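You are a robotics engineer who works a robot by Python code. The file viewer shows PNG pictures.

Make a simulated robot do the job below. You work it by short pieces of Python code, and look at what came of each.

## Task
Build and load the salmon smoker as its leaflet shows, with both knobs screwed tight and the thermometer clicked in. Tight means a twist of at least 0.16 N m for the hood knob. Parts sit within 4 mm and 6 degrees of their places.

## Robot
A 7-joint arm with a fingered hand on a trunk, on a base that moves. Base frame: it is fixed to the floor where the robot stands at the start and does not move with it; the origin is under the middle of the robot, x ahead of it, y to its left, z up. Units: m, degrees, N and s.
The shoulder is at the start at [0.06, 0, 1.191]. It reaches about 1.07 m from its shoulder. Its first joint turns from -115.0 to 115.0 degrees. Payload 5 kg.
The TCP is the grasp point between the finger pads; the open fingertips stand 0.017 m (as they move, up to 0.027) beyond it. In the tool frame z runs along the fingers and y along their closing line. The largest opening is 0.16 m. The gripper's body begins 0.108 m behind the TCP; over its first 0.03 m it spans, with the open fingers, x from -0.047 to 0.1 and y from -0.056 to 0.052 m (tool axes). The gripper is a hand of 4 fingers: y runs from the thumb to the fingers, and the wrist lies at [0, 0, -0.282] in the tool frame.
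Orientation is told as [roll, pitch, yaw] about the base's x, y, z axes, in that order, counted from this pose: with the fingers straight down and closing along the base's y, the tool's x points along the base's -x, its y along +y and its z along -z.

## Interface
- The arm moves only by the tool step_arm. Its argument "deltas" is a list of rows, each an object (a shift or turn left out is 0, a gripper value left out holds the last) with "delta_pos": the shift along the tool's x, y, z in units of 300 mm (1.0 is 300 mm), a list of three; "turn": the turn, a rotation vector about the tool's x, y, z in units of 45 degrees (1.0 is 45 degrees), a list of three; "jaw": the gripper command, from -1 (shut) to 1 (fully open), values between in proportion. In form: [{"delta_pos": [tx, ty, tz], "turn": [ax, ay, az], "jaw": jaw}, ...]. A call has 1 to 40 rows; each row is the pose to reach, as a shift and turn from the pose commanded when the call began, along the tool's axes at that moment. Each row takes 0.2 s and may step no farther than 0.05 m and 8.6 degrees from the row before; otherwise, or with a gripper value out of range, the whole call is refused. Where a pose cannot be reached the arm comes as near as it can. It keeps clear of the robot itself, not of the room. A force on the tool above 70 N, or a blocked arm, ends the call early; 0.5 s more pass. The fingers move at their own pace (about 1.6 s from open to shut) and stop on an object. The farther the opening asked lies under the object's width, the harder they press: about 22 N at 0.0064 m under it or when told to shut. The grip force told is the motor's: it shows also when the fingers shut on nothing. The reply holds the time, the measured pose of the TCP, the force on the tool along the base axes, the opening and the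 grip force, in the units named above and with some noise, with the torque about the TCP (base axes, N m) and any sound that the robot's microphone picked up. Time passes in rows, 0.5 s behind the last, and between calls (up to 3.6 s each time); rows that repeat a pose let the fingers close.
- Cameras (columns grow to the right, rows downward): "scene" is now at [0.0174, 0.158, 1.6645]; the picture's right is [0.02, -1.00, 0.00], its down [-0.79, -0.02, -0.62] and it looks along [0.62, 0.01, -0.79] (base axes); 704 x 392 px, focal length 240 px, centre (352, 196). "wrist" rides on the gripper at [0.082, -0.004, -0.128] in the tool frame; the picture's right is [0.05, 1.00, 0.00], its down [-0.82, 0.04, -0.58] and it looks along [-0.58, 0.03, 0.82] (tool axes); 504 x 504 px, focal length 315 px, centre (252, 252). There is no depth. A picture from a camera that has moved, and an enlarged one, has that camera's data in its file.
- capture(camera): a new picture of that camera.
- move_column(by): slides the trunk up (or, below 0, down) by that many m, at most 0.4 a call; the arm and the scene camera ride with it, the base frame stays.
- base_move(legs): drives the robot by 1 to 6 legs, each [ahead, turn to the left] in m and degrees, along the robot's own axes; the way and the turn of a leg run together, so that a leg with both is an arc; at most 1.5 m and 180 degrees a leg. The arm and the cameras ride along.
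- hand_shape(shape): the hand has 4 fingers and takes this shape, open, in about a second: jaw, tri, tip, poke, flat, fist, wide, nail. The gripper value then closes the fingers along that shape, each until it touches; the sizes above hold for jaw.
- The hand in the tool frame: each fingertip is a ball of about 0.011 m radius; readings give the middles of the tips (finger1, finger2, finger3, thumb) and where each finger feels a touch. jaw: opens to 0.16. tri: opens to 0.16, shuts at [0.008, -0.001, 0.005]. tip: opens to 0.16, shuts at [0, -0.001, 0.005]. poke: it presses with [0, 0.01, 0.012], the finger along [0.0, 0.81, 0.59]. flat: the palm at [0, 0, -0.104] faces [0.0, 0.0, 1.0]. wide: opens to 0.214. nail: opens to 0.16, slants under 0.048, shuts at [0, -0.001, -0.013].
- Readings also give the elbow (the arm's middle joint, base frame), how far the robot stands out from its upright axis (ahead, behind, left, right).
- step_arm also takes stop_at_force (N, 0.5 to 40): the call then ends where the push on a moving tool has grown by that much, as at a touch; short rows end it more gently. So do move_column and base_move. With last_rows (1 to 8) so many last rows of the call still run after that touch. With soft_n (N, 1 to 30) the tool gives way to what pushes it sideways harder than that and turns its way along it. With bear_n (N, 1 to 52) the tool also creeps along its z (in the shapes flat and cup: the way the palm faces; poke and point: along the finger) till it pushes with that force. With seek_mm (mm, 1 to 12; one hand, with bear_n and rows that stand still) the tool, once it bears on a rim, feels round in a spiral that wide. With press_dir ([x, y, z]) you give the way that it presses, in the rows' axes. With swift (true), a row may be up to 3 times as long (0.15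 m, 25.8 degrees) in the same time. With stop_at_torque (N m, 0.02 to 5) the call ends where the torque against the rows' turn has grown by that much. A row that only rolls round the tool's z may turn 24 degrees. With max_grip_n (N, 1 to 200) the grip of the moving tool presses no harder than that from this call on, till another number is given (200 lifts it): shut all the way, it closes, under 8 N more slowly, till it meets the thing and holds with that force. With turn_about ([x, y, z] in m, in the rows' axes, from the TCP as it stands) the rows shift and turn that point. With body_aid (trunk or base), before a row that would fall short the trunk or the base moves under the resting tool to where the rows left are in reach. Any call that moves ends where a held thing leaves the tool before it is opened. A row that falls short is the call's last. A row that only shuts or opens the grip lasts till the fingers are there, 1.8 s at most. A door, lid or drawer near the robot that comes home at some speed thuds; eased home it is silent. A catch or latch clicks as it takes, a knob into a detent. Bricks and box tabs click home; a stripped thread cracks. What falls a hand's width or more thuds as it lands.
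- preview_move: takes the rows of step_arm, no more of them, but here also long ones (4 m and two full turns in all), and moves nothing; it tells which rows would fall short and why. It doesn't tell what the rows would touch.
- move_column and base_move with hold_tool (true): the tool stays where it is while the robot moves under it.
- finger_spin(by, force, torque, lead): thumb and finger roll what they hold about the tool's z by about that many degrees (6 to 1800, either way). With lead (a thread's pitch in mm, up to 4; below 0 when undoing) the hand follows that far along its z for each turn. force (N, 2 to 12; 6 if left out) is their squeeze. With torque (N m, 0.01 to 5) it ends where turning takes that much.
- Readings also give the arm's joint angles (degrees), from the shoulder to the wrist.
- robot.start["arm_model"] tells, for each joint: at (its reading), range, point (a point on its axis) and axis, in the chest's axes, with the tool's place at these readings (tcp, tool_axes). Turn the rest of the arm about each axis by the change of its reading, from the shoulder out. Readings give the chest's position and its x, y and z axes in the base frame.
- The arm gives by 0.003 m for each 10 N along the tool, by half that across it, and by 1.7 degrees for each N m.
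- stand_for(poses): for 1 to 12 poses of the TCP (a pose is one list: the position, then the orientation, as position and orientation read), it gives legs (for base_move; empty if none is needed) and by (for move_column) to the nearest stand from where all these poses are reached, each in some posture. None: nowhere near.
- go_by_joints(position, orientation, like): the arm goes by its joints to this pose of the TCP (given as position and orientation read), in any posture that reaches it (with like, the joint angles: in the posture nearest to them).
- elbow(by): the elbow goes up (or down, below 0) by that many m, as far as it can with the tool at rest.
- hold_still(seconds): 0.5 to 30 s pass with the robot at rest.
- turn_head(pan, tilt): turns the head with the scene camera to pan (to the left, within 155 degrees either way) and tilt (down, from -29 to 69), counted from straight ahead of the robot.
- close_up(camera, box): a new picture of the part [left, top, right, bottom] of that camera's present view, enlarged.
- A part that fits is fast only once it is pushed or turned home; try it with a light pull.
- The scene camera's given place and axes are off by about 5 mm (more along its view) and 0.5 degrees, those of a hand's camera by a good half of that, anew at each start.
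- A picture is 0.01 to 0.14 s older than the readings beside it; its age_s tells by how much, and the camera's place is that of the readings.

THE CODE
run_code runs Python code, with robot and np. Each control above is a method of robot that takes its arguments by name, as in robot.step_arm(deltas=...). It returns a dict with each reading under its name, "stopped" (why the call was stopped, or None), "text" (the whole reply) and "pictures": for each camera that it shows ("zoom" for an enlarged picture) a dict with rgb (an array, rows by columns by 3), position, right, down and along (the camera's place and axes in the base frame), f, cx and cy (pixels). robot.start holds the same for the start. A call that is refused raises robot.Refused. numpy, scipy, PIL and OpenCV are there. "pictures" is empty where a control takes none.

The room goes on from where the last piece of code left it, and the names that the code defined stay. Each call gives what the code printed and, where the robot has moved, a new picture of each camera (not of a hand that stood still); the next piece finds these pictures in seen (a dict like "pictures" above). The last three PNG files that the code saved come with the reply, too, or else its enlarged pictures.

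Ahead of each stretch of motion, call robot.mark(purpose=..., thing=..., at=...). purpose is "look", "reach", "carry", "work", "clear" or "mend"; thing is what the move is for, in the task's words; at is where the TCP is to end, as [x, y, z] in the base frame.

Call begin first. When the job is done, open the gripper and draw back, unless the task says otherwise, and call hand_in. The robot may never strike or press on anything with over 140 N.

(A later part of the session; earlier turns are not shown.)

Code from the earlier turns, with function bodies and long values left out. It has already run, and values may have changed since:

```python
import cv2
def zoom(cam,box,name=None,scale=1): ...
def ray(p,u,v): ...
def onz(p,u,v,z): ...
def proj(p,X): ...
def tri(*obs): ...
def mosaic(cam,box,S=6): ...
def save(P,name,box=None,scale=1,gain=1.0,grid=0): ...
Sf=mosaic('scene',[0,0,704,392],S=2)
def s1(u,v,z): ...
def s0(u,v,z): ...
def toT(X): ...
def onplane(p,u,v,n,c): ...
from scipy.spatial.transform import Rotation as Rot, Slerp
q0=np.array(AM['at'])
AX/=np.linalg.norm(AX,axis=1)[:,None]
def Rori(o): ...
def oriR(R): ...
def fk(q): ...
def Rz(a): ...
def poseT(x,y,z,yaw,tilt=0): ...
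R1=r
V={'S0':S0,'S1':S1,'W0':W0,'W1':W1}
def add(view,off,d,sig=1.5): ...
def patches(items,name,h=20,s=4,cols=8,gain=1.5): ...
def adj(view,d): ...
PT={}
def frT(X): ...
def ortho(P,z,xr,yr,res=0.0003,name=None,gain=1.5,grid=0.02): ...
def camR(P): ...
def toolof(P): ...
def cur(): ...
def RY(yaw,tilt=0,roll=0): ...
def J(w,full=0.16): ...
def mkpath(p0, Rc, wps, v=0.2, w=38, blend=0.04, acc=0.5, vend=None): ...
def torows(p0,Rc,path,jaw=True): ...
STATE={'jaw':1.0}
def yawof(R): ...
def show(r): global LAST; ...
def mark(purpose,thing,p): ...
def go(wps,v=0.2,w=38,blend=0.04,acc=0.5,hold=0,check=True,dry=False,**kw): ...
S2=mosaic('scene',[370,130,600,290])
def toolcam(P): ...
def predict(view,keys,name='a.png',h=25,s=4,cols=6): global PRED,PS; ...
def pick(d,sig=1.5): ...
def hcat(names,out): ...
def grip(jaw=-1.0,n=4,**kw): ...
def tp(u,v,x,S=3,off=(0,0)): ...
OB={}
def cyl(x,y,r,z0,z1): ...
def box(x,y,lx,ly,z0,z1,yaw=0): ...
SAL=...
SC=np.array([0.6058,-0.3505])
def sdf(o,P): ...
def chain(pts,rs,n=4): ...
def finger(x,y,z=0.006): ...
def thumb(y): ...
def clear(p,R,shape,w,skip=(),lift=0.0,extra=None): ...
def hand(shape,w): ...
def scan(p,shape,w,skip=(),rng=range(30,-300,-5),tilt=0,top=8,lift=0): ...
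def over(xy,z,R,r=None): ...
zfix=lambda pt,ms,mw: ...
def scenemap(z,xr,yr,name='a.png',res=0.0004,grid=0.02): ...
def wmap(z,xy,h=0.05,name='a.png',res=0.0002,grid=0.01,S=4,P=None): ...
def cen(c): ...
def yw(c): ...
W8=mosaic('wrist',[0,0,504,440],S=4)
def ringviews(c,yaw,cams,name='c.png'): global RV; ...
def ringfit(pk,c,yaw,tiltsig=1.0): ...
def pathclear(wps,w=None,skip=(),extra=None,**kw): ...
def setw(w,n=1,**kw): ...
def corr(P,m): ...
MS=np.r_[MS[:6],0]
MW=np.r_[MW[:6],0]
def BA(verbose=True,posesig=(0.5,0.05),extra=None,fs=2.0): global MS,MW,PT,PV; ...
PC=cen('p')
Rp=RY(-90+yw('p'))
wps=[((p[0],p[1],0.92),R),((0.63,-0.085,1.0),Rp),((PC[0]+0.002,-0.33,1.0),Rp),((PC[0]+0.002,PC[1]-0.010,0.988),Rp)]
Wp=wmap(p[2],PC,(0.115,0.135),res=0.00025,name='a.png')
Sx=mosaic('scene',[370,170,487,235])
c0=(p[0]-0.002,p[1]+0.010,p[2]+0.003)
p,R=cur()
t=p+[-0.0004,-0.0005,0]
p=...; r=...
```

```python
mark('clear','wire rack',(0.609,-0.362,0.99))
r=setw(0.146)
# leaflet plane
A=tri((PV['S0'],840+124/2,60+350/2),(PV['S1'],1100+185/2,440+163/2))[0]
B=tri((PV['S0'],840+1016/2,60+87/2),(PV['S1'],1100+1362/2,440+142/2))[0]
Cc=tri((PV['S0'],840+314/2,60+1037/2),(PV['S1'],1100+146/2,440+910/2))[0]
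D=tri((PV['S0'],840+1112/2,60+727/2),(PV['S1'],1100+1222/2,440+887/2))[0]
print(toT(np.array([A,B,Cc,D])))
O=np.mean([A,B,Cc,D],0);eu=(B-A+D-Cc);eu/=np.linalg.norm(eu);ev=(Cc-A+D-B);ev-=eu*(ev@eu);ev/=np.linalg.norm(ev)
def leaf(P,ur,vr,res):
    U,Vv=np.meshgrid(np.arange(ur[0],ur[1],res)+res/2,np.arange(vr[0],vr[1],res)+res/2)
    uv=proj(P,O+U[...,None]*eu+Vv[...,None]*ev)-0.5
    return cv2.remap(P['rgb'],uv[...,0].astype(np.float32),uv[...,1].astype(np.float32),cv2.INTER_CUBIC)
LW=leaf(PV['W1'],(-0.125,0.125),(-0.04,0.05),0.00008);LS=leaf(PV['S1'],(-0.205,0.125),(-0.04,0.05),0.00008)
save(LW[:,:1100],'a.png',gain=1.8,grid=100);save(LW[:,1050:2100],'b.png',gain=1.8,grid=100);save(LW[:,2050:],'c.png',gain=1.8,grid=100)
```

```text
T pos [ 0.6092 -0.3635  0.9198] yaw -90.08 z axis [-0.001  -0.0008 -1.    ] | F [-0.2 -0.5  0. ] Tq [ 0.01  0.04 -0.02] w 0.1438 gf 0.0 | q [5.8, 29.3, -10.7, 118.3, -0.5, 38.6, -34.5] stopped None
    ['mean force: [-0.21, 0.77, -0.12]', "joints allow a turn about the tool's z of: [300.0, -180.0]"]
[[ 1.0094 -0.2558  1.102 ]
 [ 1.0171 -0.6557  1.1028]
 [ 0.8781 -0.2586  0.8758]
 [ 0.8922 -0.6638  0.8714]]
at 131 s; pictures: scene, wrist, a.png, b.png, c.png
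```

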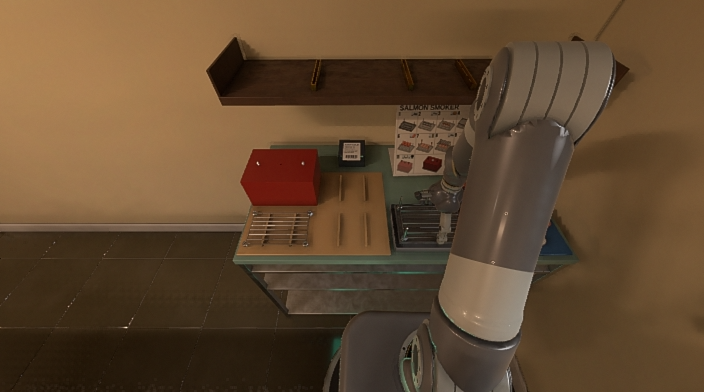

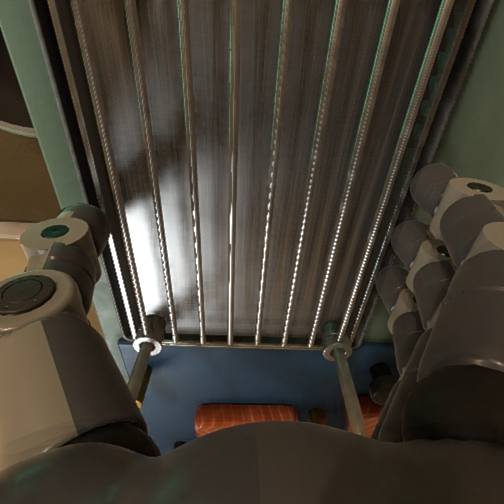

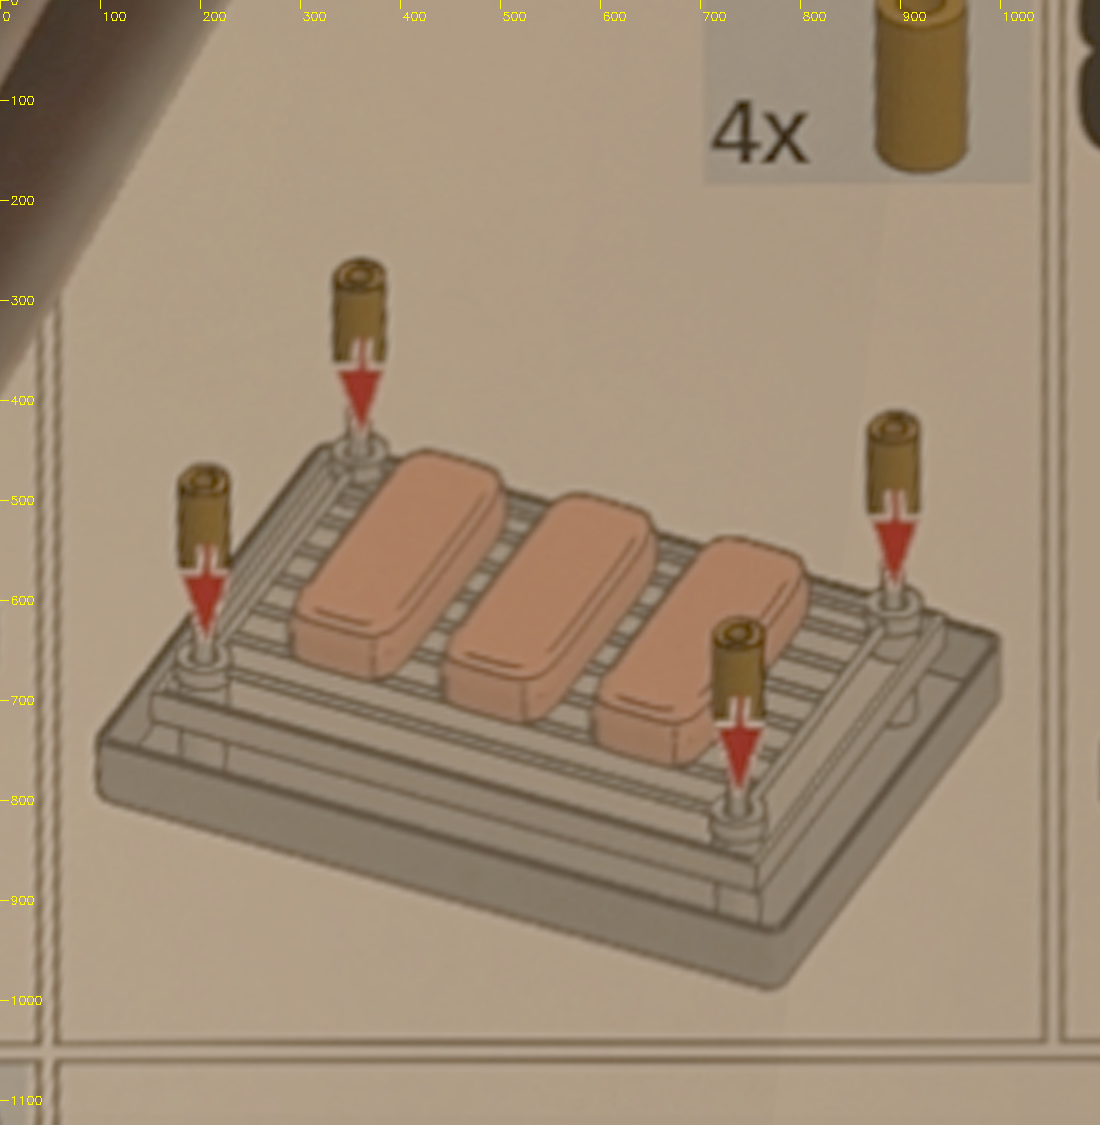

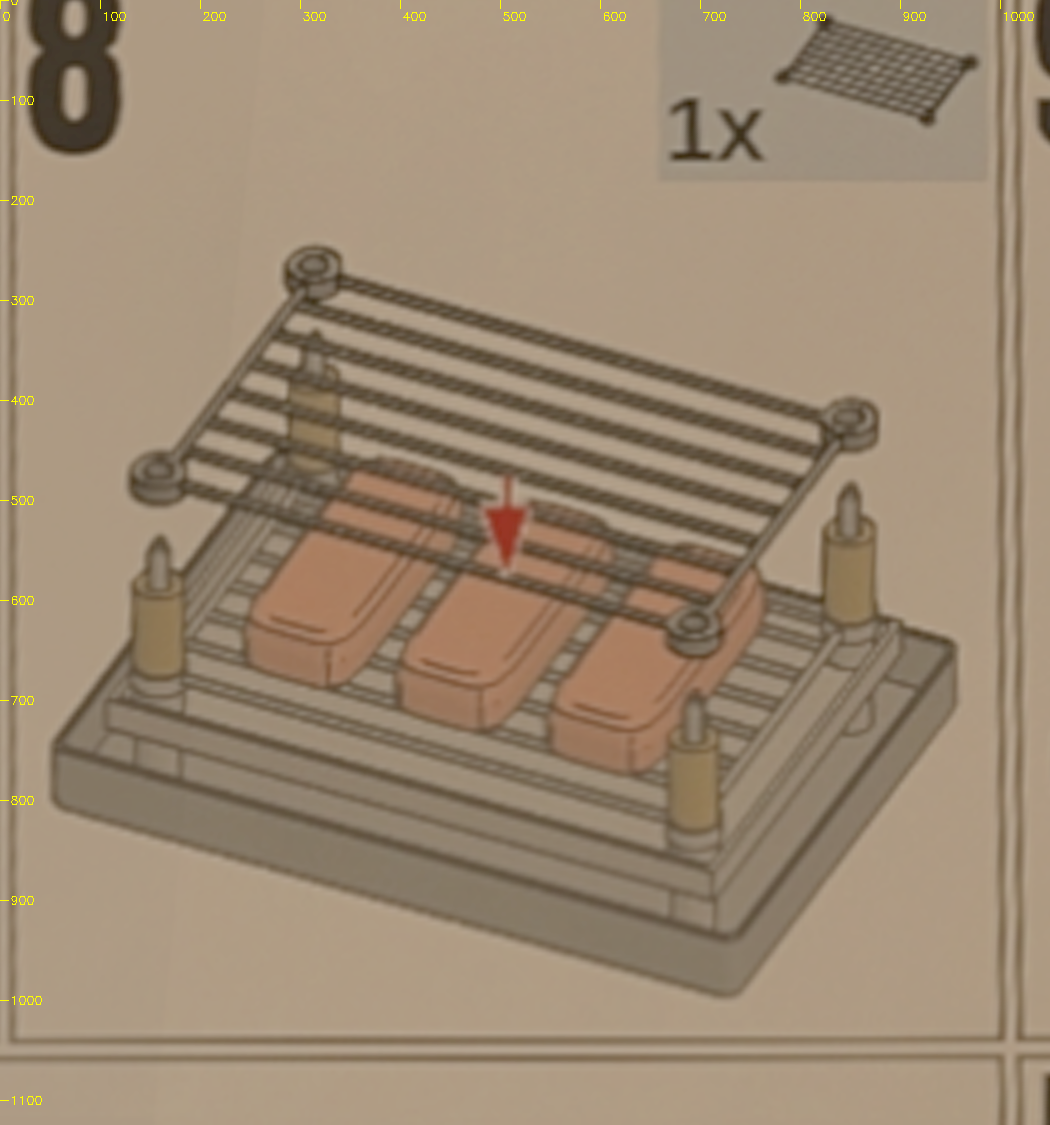

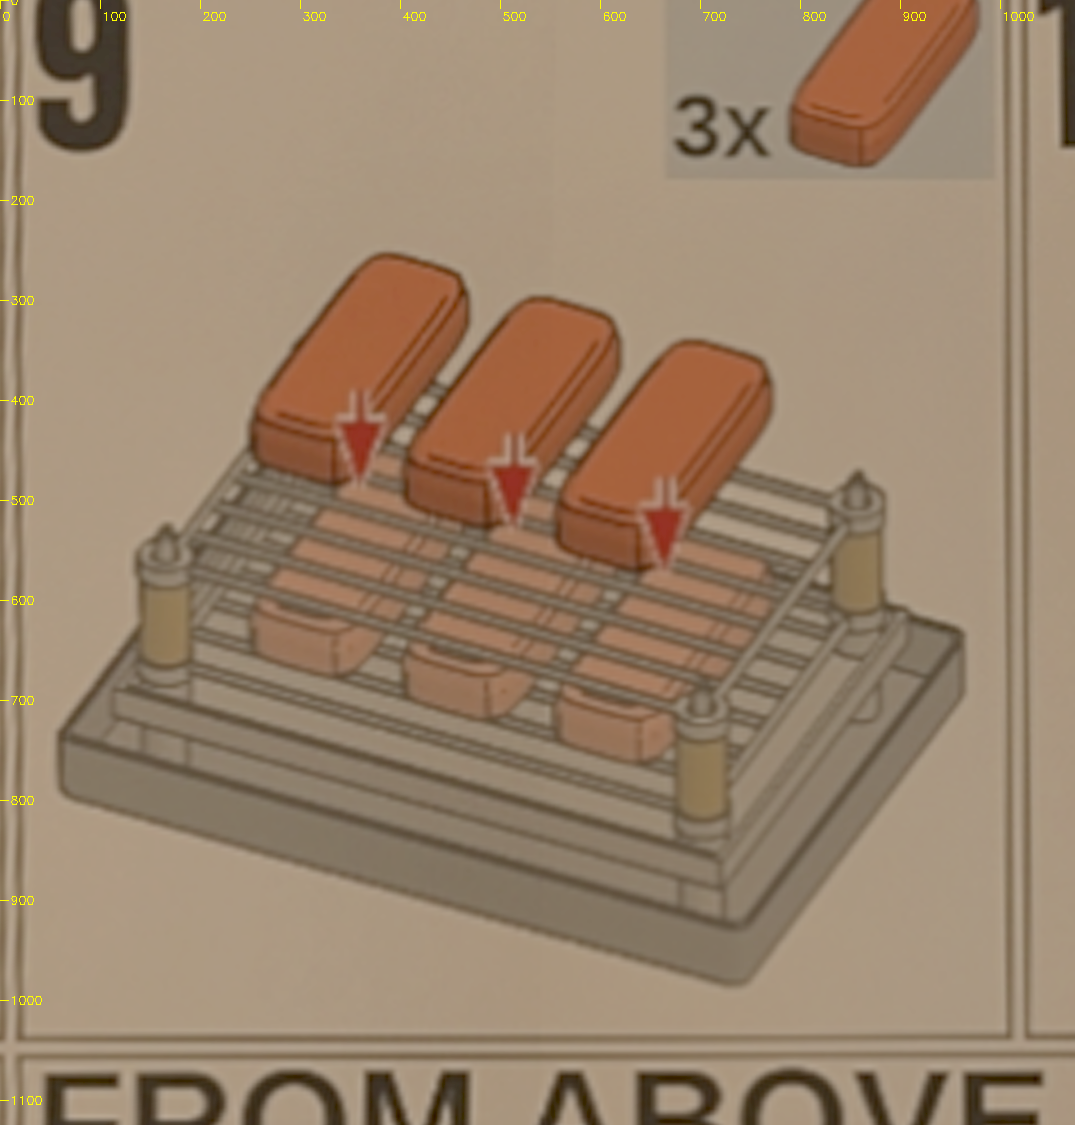

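```python
C=corr(W8,MW);print('floor line',toT(onz(C,200/.6,674/.6,0)),'wall at skirting top',toT(onz(C,200/.6,712/.6,0.08)))
OB['wall']=box(0.6,-1.01,2,0.2,0,3)
OB['plate']=box(SC[0],SC[1],0.159,0.238,0.89,0.9045);OB['rack1']=box(SC[0],SC[1],0.136,0.216,0.89,0.913)
for k in('pFL','pFR','pBR','pBL'): x,y,_=toT(PT[k]);OB[k+'c']=cyl(x,y,0.01,0.865,0.915)
SH=toT(np.array(LAST['chest position'])+np.array(LAST['chest axes']).T@[0.06,0,0]);print('shoulder',SH)
def reach(p,R): return float(np.linalg.norm(np.array(p)-0.282*R[:,2]-SH))
def tcpfor(c,R,midy=-0.001): return np.array(c)-R@np.array([0,midy,0.005])
for k,(x,y,a) in SAL.items():
    for yaw in (a-90,a+90,a-270):
        if not -290<yaw<35: continue
        out=[]
        for t in(-25,-20,-10,0,10,20,25):
            R=RY(yaw,t);p=tcpfor((x,y,0.8835),R)
            if reach(p,R)<0.775: out.append((t,round(reach(p,R),3))+clear(p,R,'tip',0.118,skip=['sal'+k]))
        print(k,yaw,out)
for dy in(0.06,0,-0.06):
    for yaw in(-90,-270):
        print(dy,yaw,[(t,)+clear(tcpfor((SC[0],SC[1]+dy,0.929),RY(yaw,t)),RY(yaw,t),'tip',0.118,skip=['rack1'],lift=0.06) for t in(-25,-15,0,15,25)])
```

```text
floor line [-0.1142 -0.939   0.    ] wall at skirting top [-0.0857 -0.9592  0.08  ]
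shoulder [ 0.1607 -0.2286  1.1919]
A -90.5 [(-25, 0.535, -0.016, 'salC'), (-20, 0.547, -0.0151, 'sp2'), (-10, 0.573, -0.0153, 'sp2'), (0, 0.605, -0.014, 'sp2'), (10, 0.638, -0.0119, 'sp2'), (20, 0.674, -0.0129, 'salC'), (25, 0.691, -0.016, 'salC')]
A -270.5 [(-25, 0.69, -0.0116, 'sp2'), (-20, 0.672, -0.0116, 'sp2'), (-10, 0.637, -0.0117, 'sp2'), (0, 0.603, -0.0133, 'sp2'), (10, 0.572, -0.0143, 'sp2'), (20, 0.545, -0.0141, 'sp2'), (25, 0.533, -0.0138, 'sp2')]
B -162 [(-25, 0.738, 0.0124, 'salA'), (-20, 0.725, 0.0129, 'salA'), (-10, 0.702, 0.0137, 'salA'), (0, 0.681, 0.0144, 'salA'), (10, 0.663, 0.0151, 'salA'), (20, 0.65, 0.0112, 'thermo'), (25, 0.645, 0.0076, 'thermo')]
B 18 [(-25, 0.643, 0.0053, 'thermo'), (-20, 0.648, 0.0076, 'salA'), (-10, 0.662, 0.0034, 'salA'), (0, 0.679, -0.0015, 'salA'), (10, 0.7, -0.007, 'salA'), (20, 0.724, -0.0129, 'salA'), (25, 0.736, -0.016, 'salA')]
C -168.5 [(-10, 0.752, -0.007, 'salE'), (0, 0.716, -0.0015, 'salE'), (10, 0.683, -0.0069, 'salE'), (20, 0.653, -0.0095, 'salE'), (25, 0.64, -0.0091, 'salE')]
C 11.5 [(-25, 0.639, -0.0002, 'salE'), (-20, 0.652, 0.0, 'salE'), (-10, 0.682, 0.0004, 'salE'), (0, 0.715, 0.0, 'knob2'), (10, 0.75, -0.0012, 'knob2')]
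D -180 [(0, 0.737, -0.0107, 'sp4'), (10, 0.693, -0.0105, 'sp4'), (20, 0.652, -0.0084, 'salC'), (25, 0.633, -0.0113, 'salC')]
D 0 [(-25, 0.632, -0.003, 'sp3'), (-20, 0.651, -0.0031, 'sp3'), (-10, 0.692, -0.0033, 'sp3'), (0, 0.736, -0.0053, 'sp3')]
E -84.5 [(-25, 0.734, -0.0011, 'leaf'), (-20, 0.747, 0.0006, 'leaf')]
E -264.5 [(20, 0.746, -0.0125, 'knob1'), (25, 0.732, -0.0139, 'knob1')]
F -88.5 [(-25, 0.762, 0.0205, 'salE')]
F -268.5 [(20, 0.774, 0.0017, 'salB'), (25, 0.76, 0.0018, 'salB')]
0.06 -90 [(-25, 0.0005, 'pBL'), (-15, 0.0036, 'pBL'), (0, 0.012, 'plate'), (15, 0.012, 'plate'), (25, 0.0121, 'plate')]
0.06 -270 [(-25, 0.0121, 'plate'), (-15, 0.012, 'plate'), (0, 0.012, 'plate'), (15, 0.004, 'pFL'), (25, 0.0006, 'pFL')]
0 -90 [(-25, 0.0121, 'plate'), (-15, 0.012, 'plate'), (0, 0.012, 'plate'), (15, 0.012, 'plate'), (25, 0.0121, 'plate')]
0 -270 [(-25, 0.0121, 'plate'), (-15, 0.012, 'plate'), (0, 0.012, 'plate'), (15, 0.012, 'plate'), (25, 0.0121, 'plate')]
-0.06 -90 [(-25, 0.0121, 'plate'), (-15, 0.012, 'plate'), (0, 0.012, 'plate'), (15, 0.0041, 'pBR'), (25, 0.0006, 'pBR')]
-0.06 -270 [(-25, 0.0004, 'pFR'), (-15, 0.0035, 'pFR'), (0, 0.012, 'plate'), (15, 0.012, 'plate'), (25, 0.0121, 'plate')]
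at 131 s; pictures: none, as the robot has not moved
```

```python
_sdf=sdf
def sdf(o,P):
    if o[0]!='l': return _sdf(o,P)
    xl=0.880+(P[:,2]-0.86)*0.55-(P[:,1]+0.46)*0.027
    q=np.c_[(xl-P[:,0])*0.876,abs(P[:,1]+0.463)-0.214,P[:,2]-1.14]
    return np.linalg.norm(np.maximum(q,0),axis=1)+np.minimum(q.max(1),0)
x,y,a=SAL['E']
print([(yaw,t)+clear(tcpfor((x,y,0.8835),RY(yaw,t)),RY(yaw,t),'tip',0.118,skip=['salE'])+(round(reach(tcpfor((x,y,0.8835),RY(yaw,t)),RY(yaw,t)),3),) for yaw in(-84.5,-88,-91) for t in(-15,-20)])
p,R=cur();x,y,a=SAL['B'];Rg=RY(-162)
mark('reach','salmon fillet',(x,y,0.889))
wps=[((p[0],p[1],0.97),R),((0.607,-0.39,1.015),R),((0.605,-0.66,1.015),RY(-150)),((x,y,0.98),Rg),((x,y,0.955),Rg)]
print(pathclear(wps,skip=['plate','rack1']))
r=go(wps,v=0.2,w=40)
r=robot.hand_shape(shape='tip');STATE.update(jaw=1.0,shape='tip',full=0.16)
r=go([((x,y,0.922),Rg,J(0.12))],v=0.06,acc=0.3,hold=1,max_grip_n=200)
Wp=wmap(0.8925,(x,y),(0.07,0.09))
```

```text
[(-84.5, -15, 0.0032, 'leaf', 0.762), (-84.5, -20, 0.0017, 'leaf', 0.747), (-88, -15, 0.0095, 'leaf', 0.766), (-88, -20, 0.0076, 'leaf', 0.752), (-91, -15, 0.0152, 'leaf', 0.769), (-91, -20, 0.0127, 'leaf', 0.757)]
[(0.0198, 'panB', array([ 0.609, -0.364,  0.927])), (0.026, 'pBR', array([ 0.607, -0.419,  1.015])), (0.0274, 'pFR', array([ 0.606, -0.488,  1.015]))]
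T pos [ 0.605  -0.7424  0.9535] yaw -161.84 z axis [-0.0031 -0.0007 -1.    ] | F [ 0.2 -0.2 -0.4] Tq [ 0.01 -0.05 -0.02] w 0.1444 gf 0.0 | q [31.7, 53.5, -27.5, 71.0, 4.8, 72.4, -11.5] stopped None
    ["joints allow a turn about the tool's z of: [250.0, -190.0]"]
T pos [ 0.6032 -0.7423  0.9226] yaw -162.27 z axis [ 0.0039  0.0005 -1.    ] | F [0.3 0.3 0. ] Tq [0.01 0.   0.01] w 0.1178 gf 0.0 | q [32.3, 55.5, -26.5, 71.9, 7.2, 68.5, -10.6] stopped None
    ["joints allow a turn about the tool's z of: [240.0, -190.0]"]
at 137 s; pictures: scene, wrist, a.png
```

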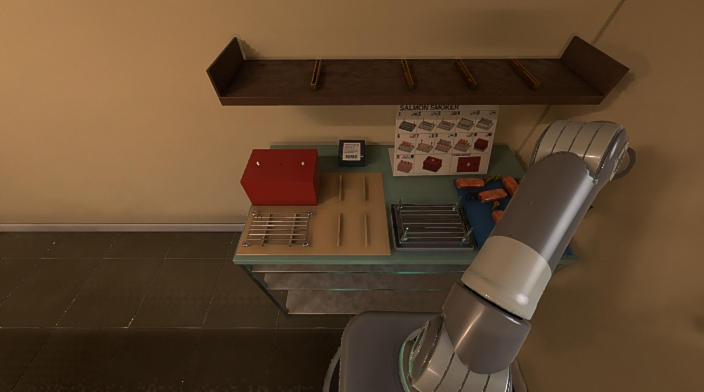

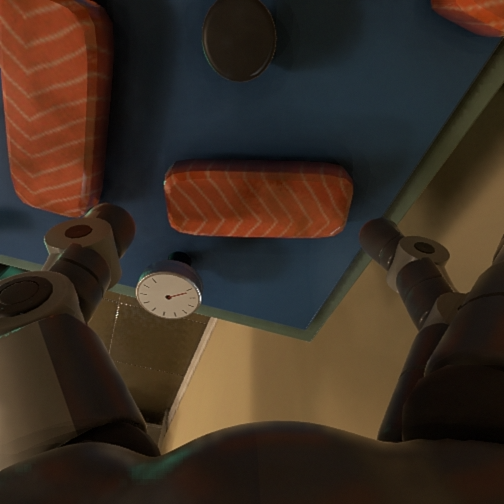

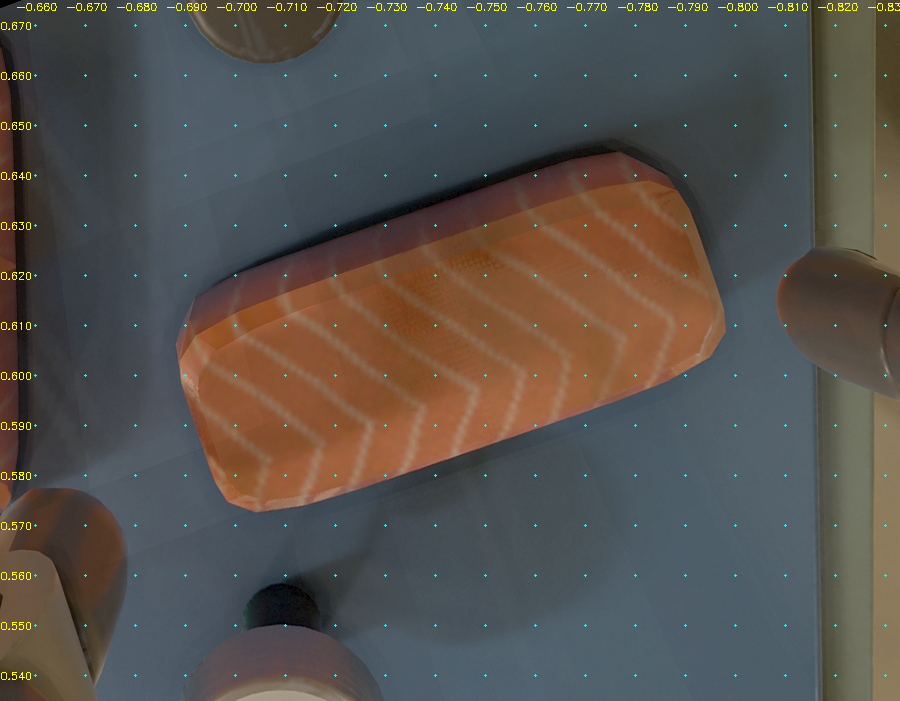

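```python
Rg=RY(-161.4);c=(0.6055,-0.743)
r=go([(over(c,0.905,Rg),Rg),(over(c,0.8885,Rg),Rg)],v=0.06,acc=0.3,blend=0.005)
r=grip(J(0.095),n=2,max_grip_n=8)
p,R=cur();Rp=RY(-90.15);t=np.array([PC[0],PC[1]+0.06])
del OB['salB']
wps=[((p[0],p[1],0.95),R),((0.605,-0.64,1.015),RY(-140)),((t[0],-0.36,1.015),Rp),((t[0],t[1],0.985),Rp),((t[0],t[1],0.946),Rp)]
print(pathclear(wps,w=0.106,skip=['plate','rack1']))
mark('carry','salmon fillet',(*t,0.935))
r=go(wps,v=0.16,acc=0.6,hold=1)
p,R=cur();Wp=wmap(p[2]+0.003,(PC[0],PC[1]+0.02),(0.09,0.08),'a.png');wmap(0.911,(PC[0],PC[1]+0.02),(0.09,0.08),'b.png',P=Wp);hcat(['a.png','b.png'],'e.png')
```

```text
T pos [ 0.607  -0.7476  0.8888] yaw -161.37 z axis [ 0.0026 -0.0013 -1.    ] | F [-0.6 -0.4  0. ] Tq [ 0.01 -0.02  0.  ] w 0.1187 gf 0.1 | q [33.3, 59.2, -25.4, 70.0, 8.5, 66.2, -10.7] stopped None
    ["joints allow a turn about the tool's z of: [220.0, -190.0]"]
T pos [ 0.6072 -0.7472  0.8888] yaw -161.38 z axis [ 0.0026 -0.0008 -1.    ] | F [-0.3  0.6 -0.5] Tq [ 0.   -0.01 -0.03] w 0.1061 gf 8.2 | q [33.3, 59.2, -25.4, 70.0, 8.5, 66.2, -10.7] stopped None
    ['mean force: [0.02, 0.08, 0.15]', 'touch: [-, [-0.0001, 0.0551, 0.0066], -, [0.0005, -0.0549, 0.0038]]', "joints allow a turn about the tool's z of: [220.0, -190.0]"]
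[[0.0303, 0.1079, -0.0018], [-0.0003, 0.0621, 0.0075], [-0.0301, 0.1093, -0.0024], [0.0007, -0.0649, 0.0047]]
[(0.0209, 'pBL', array([ 0.606, -0.291,  0.946])), (0.0231, 'thermo', array([ 0.607, -0.747,  0.896])), (0.0242, 'wall', array([ 0.607, -0.747,  0.916]))]
T pos [ 0.603  -0.2907  0.9476] yaw -90.23 z axis [-0.0053  0.006  -1.    ] | F [-0.2  0.  -1.6] Tq [ 0.01 -0.02  0.01] w 0.117 gf 7.8 | q [-1.5, 24.1, -9.0, 121.4, -3.8, 41.1, -24.4] stopped None
    ['touch: [-, [0.0002, 0.0551, 0.0064], -, [-0.0003, -0.0539, 0.0035]]', "joints allow a turn about the tool's z of: [290.0, -190.0]"]
at 144 s; pictures: scene, wrist, e.png
```

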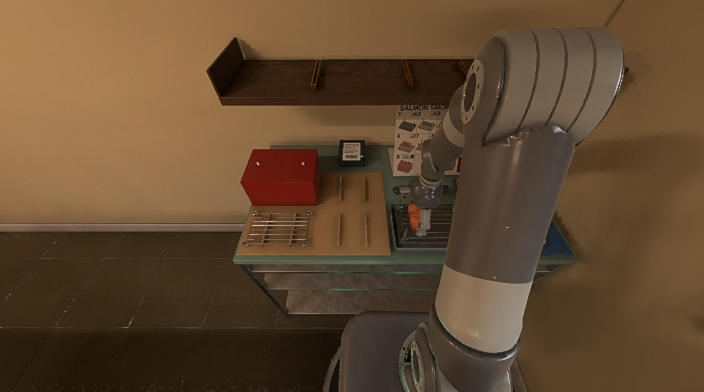

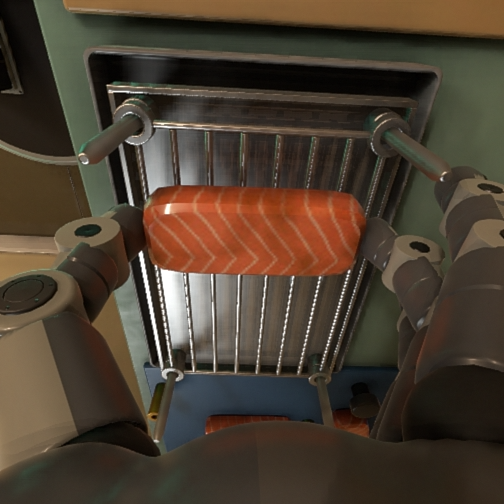

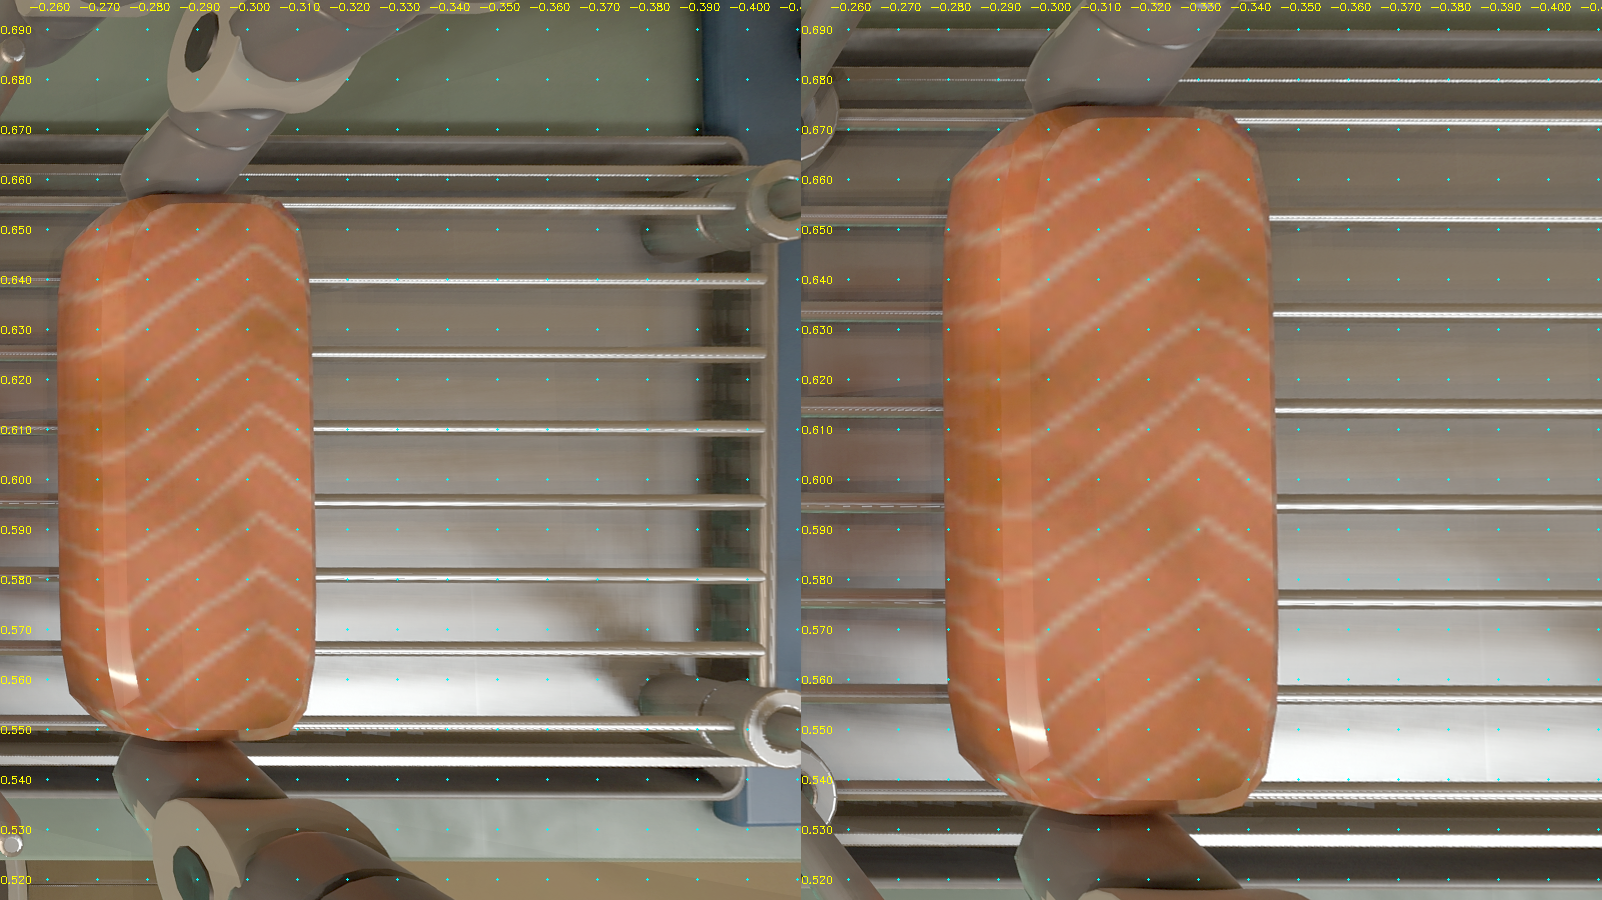

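```python
V['Wb']=Wp;predict('Wb',['pFL','pBL','pFR'],h=40,s=3,cols=3,name='a.png')
print(toT(corr(Wp,MW)['position']))
```

```text
[ 0.5972 -0.2046  1.0845]
at 144 s; pictures: a.png
```

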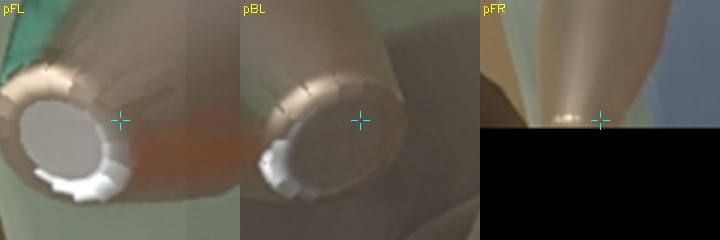

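```python
p,R=cur();t=p+[0.002,0.003,0];Rp=RY(-90.8)
r=go([((t[0],t[1],0.942),Rp),((t[0],t[1],0.929),Rp)],v=0.015,acc=0.2,blend=0.002,stop_at_force=2)
Wp=wmap(0.938,(PC[0],PC[1]+0.05),(0.09,0.08),'a.png');wmap(0.914,(PC[0],PC[1]+0.05),(0.09,0.08),'b.png',P=Wp);hcat(['a.png','b.png'],'e.png')
```

```text
T pos [ 0.6078 -0.2881  0.9323] yaw -90.14 z axis [ 0.0056 -0.0046 -1.    ] | F [-0.7  0.3 -0.2] Tq [-0.03 -0.07  0.02] w 0.1164 gf 7.7 | q [-1.9, 26.0, -8.7, 121.5, -2.8, 37.8, -23.0] stopped stopped in row 8: the force on the tool changed by as much as was asked; the commanded pose now lies on the row's line, as far along as the tool got
    ['touch: [-, [-0.0007, 0.0552, 0.0062], -, [0.0006, -0.0547, 0.0038]]', "joints allow a turn about the tool's z of: [290.0, -190.0]", "stopped in row 8: the force on the tool changed by as much as was asked; the commanded pose now lies on the row's line, as far along as the tool got"]
at 146 s; pictures: scene, wrist, e.png
```

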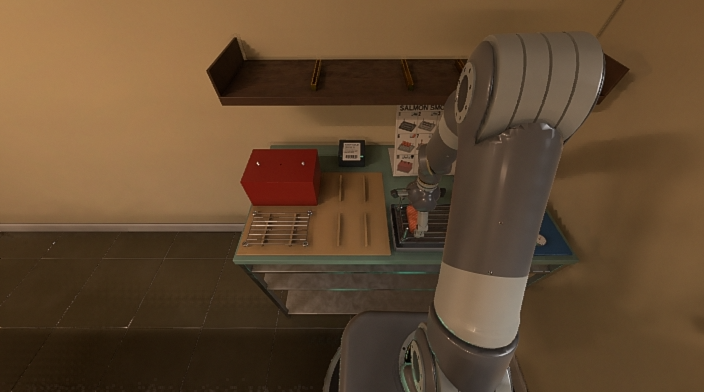

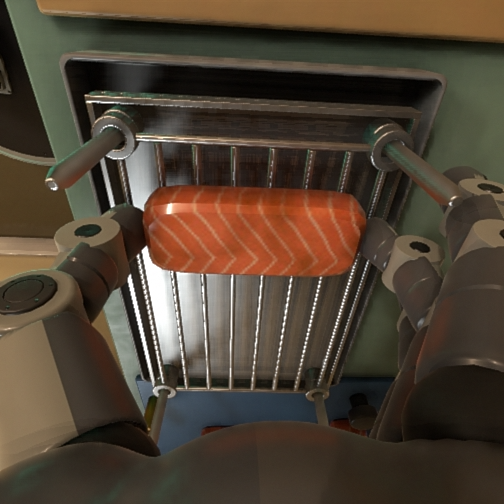

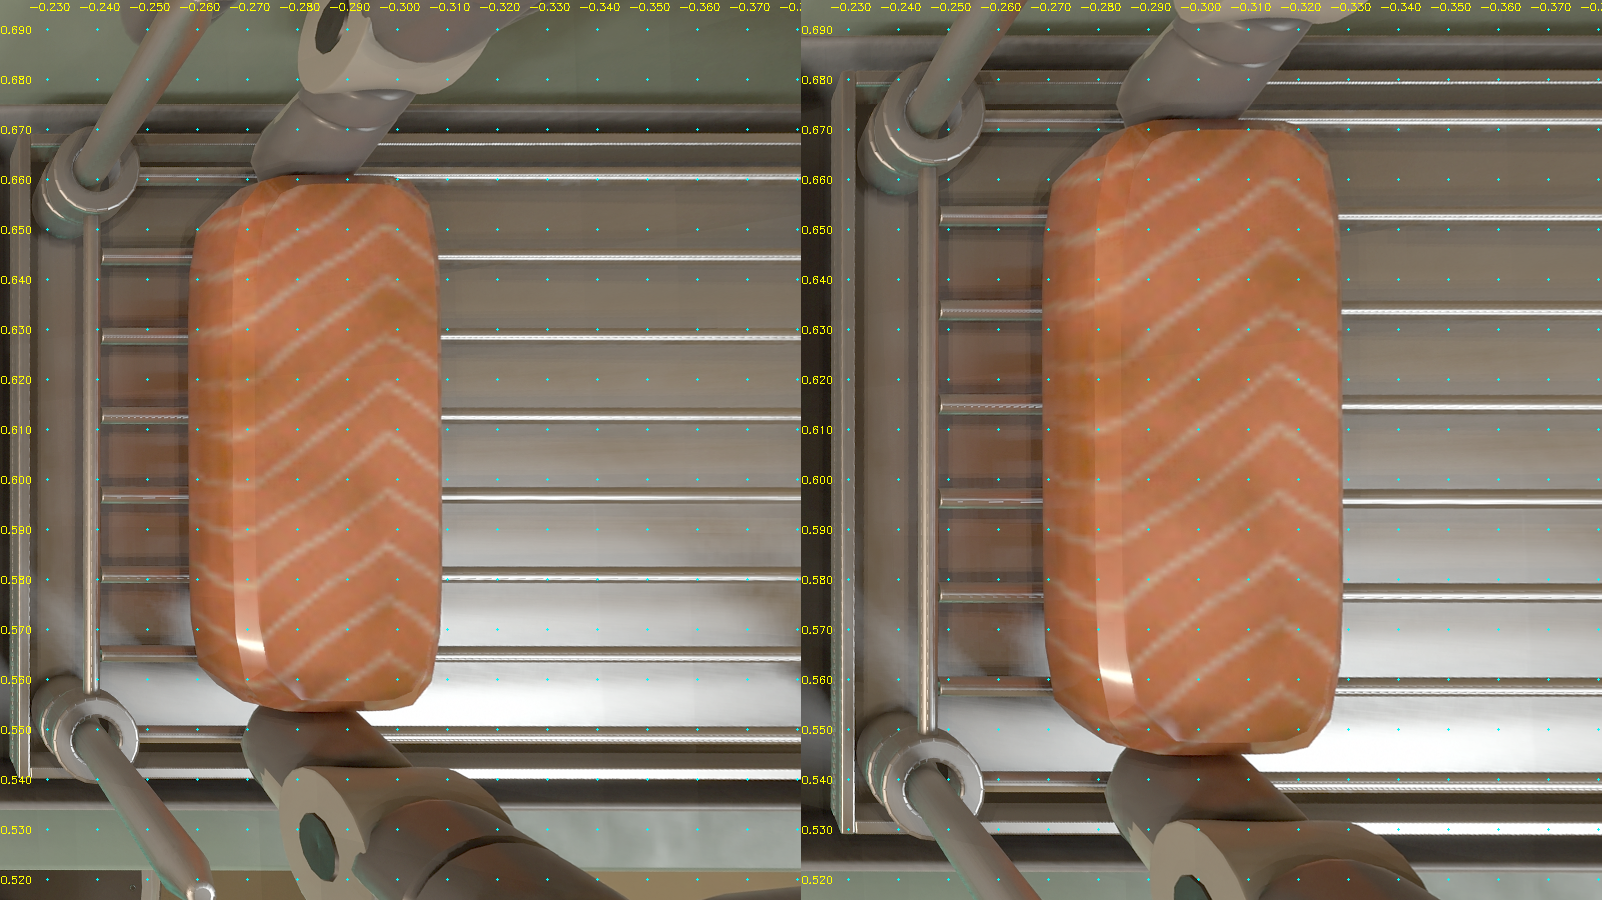

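```python
mark('clear','salmon fillet',(0.608,-0.29,0.99))
r=setw(0.12)
def axes_(q):
    R=np.eye(3);out=[]
    for i in range(7):
        out.append(R@AX[i]);R=R@Rot.from_rotvec(AX[i]*np.radians(q[i]-q0[i])).as_matrix()
    return np.array(out)
def skel(P,q,chp,chR,name,box=None,scale=1):
    C=corr(P,MS);tcp,R,pts=fk(q);ax=axes_(q);im=P['rgb'].copy();W=lambda X:np.array(chp)+np.array(X)@np.array(chR)
    def ln(a,b,col): cv2.line(im,tuple(proj(C,W(a)).astype(int)),tuple(proj(C,W(b)).astype(int)),col,1,cv2.LINE_AA)
    w=pts[5];ln(pts[4],w,(255,255,0));ln(w,tcp,(0,255,0));ln(w,w+0.1*ax[5],(255,0,0));ln(w,w-0.1*ax[5],(0,128,255))
    for d in(0,-0.05,-0.1,0.05,0.1):
        X=W(w+d*ax[5]);cv2.circle(im,tuple(proj(C,X).astype(int)),2,(255,255,255),-1)
    X=W(w);cv2.circle(im,tuple(proj(C,X).astype(int)),int(C['f']*0.05/((X-C['position'])@C['along'])),(0,255,255),1)
    save(im,name,box=box,scale=scale,gain=1.7)
skel(Sf,q0,[0,0,1.1911],np.eye(3),'a.png',box=[980,60,1408,440],scale=2)
skel(S2,[43.6,35.3,13.6,100.5,-24.7,53.0,-132.0],R1['chest position'],R1['chest axes'],'b.png',box=[600,0,1380,600])
Sx=mosaic('scene',[380,20,620,260],S=4)
skel(Sx,r['joint angles'],r['chest position'],r['chest axes'],'c.png')
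```

```text
T pos [ 0.6078 -0.2881  0.9322] yaw -90.15 z axis [ 0.0052 -0.0047 -1.    ] | F [0.1 0.2 0.2] Tq [ 0.   -0.01  0.02] w 0.119 gf 0.0 | q [-1.9, 26.0, -8.7, 121.5, -2.8, 37.9, -23.0] stopped None
    ['mean force: [-0.56, -0.08, 0.24]', 'touch: [-, [-0.0006, 0.0542, 0.0064], -, [0.0002, -0.0552, 0.0042]]', "joints allow a turn about the tool's z of: [290.0, -190.0]"]
at 147 s; pictures: scene, wrist, a.png, b.png, c.png
```

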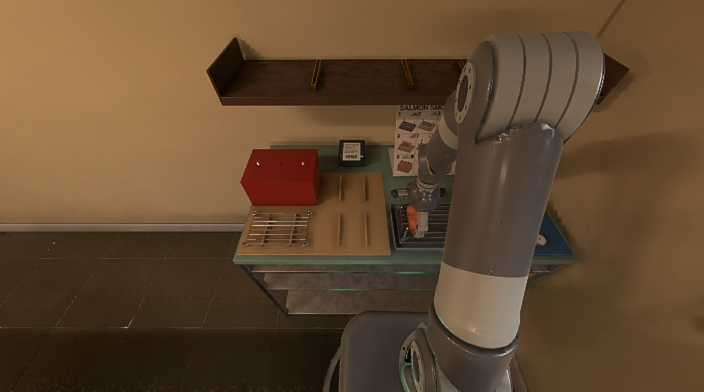

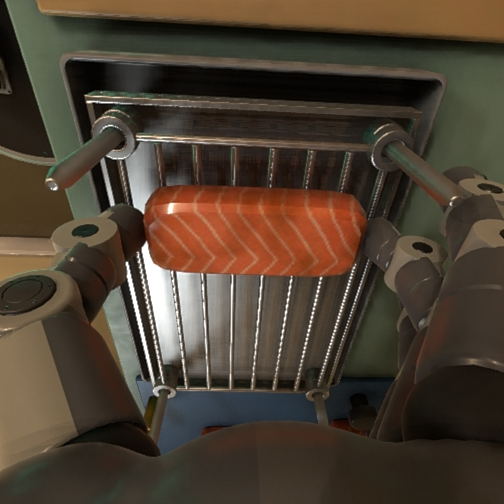

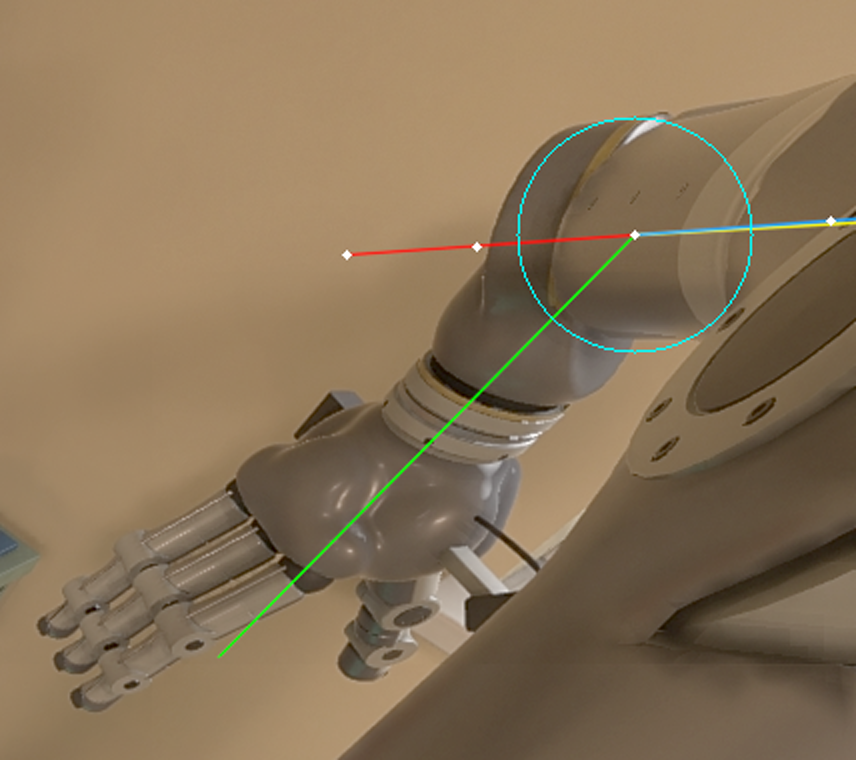

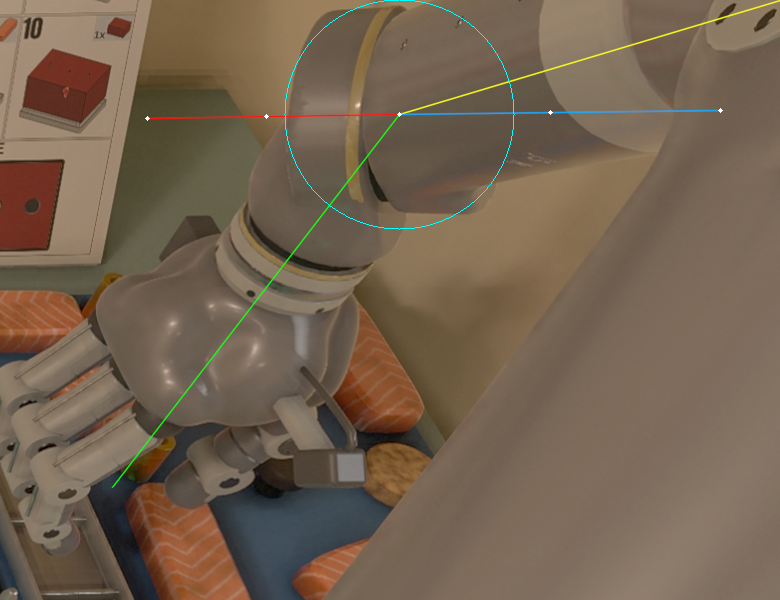

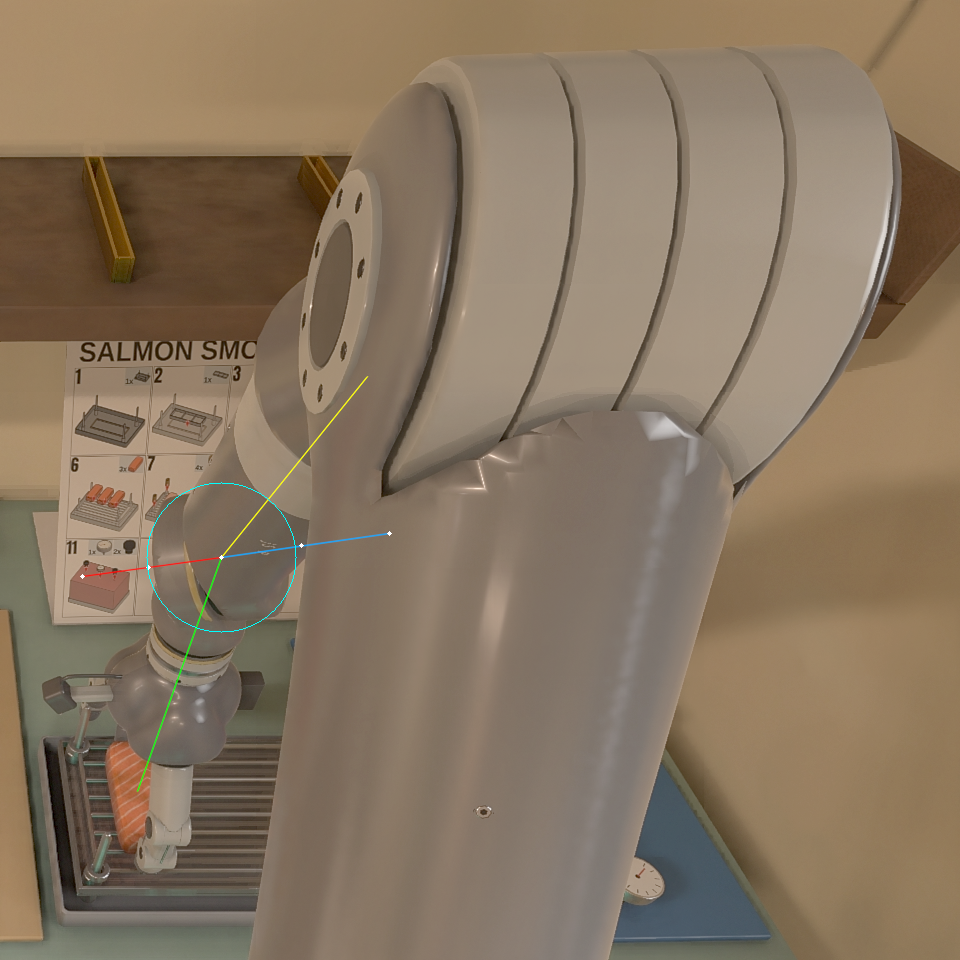

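```python
print(r['fingertips'])
r=setw(0.135);print(r['fingertips'])
```

```text
[[0.029, 0.0951, 0.0046], [0.0004, 0.0652, 0.007], [-0.0292, 0.0949, 0.0042], [0.0003, -0.0672, 0.0037]]
T pos [ 0.6079 -0.288   0.9321] yaw -90.15 z axis [ 0.0036 -0.0047 -1.    ] | F [ 0.6 -0.9 -0.1] Tq [0.01 0.01 0.  ] w 0.1355 gf 0.1 | q [-1.9, 26.1, -8.8, 121.4, -2.9, 38.0, -23.0] stopped None
    ['mean force: [-0.07, 0.05, 0.07]', "joints allow a turn about the tool's z of: [290.0, -190.0]"]
[[0.0297, 0.1252, -0.015], [-0.0004, 0.0772, 0.0076], [-0.0301, 0.124, -0.0141], [-0.0002, -0.0803, 0.0035]]
at 148 s; pictures: scene, wrist
```

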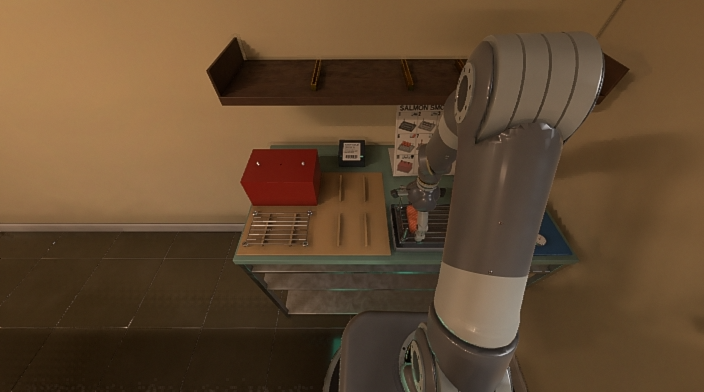

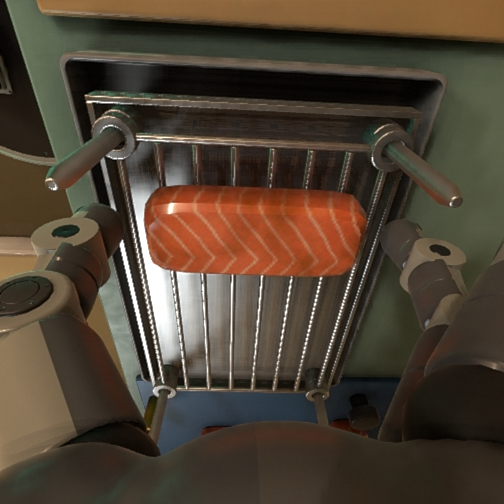

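```python
_hand=hand
def hand(shape,w):
    S=_hand('tip' if shape=='tipc' else shape,w)
    if shape=='tipc': S=np.vstack([S]+[np.array(finger(x,y,z)) for x in(.03,-.03) for y,z in((0.108,-0.002),(0.095,0.005))])
    return S
OB['s1L']=box(SC[0],SC[1]+0.06,0.11,0.044,0.912,0.937)
p,R=cur();x,y,a=SAL['F'];Rg=RY(-88.5,-22);g=tcpfor((x,y,0.884),Rg)
mark('reach','salmon fillet',g)
wps=[((p[0],p[1],0.98),R,J(0.13)),((0.61,-0.34,1.015),R),((0.69,-0.70,1.005),Rg,J(0.122)),((0.745,-0.785,0.95),Rg),((g[0],g[1],0.922),Rg)]
print(pathclear(wps,skip=['plate','rack1']),reach(g,Rg))
r=go(wps,v=0.2,acc=0.6,hold=1)
Wp=wmap(0.8925,(0.79,-0.765),(0.085,0.085))
```

```text
[(0.0094, 's1L', array([ 0.608, -0.288,  0.94 ])), (0.016, 'shelf', array([ 0.777, -0.798,  0.922])), (0.0267, 'pFR', array([ 0.634, -0.449,  1.012]))] 0.7699655197759377
T pos [ 0.7746 -0.7986  0.9178] yaw -88.91 z axis [ 0.0074 -0.3717 -0.9283] | F [-0.3 -0.1 -0.1] Tq [ 0.   -0.01 -0.04] w 0.1218 gf 0.1 | q [30.5, 74.1, -17.3, 34.7, -20.0, 69.1, -54.7] stopped None
    ["joints allow a turn about the tool's z of: [240.0, -120.0]"]
at 153 s; pictures: scene, wrist, a.png
```

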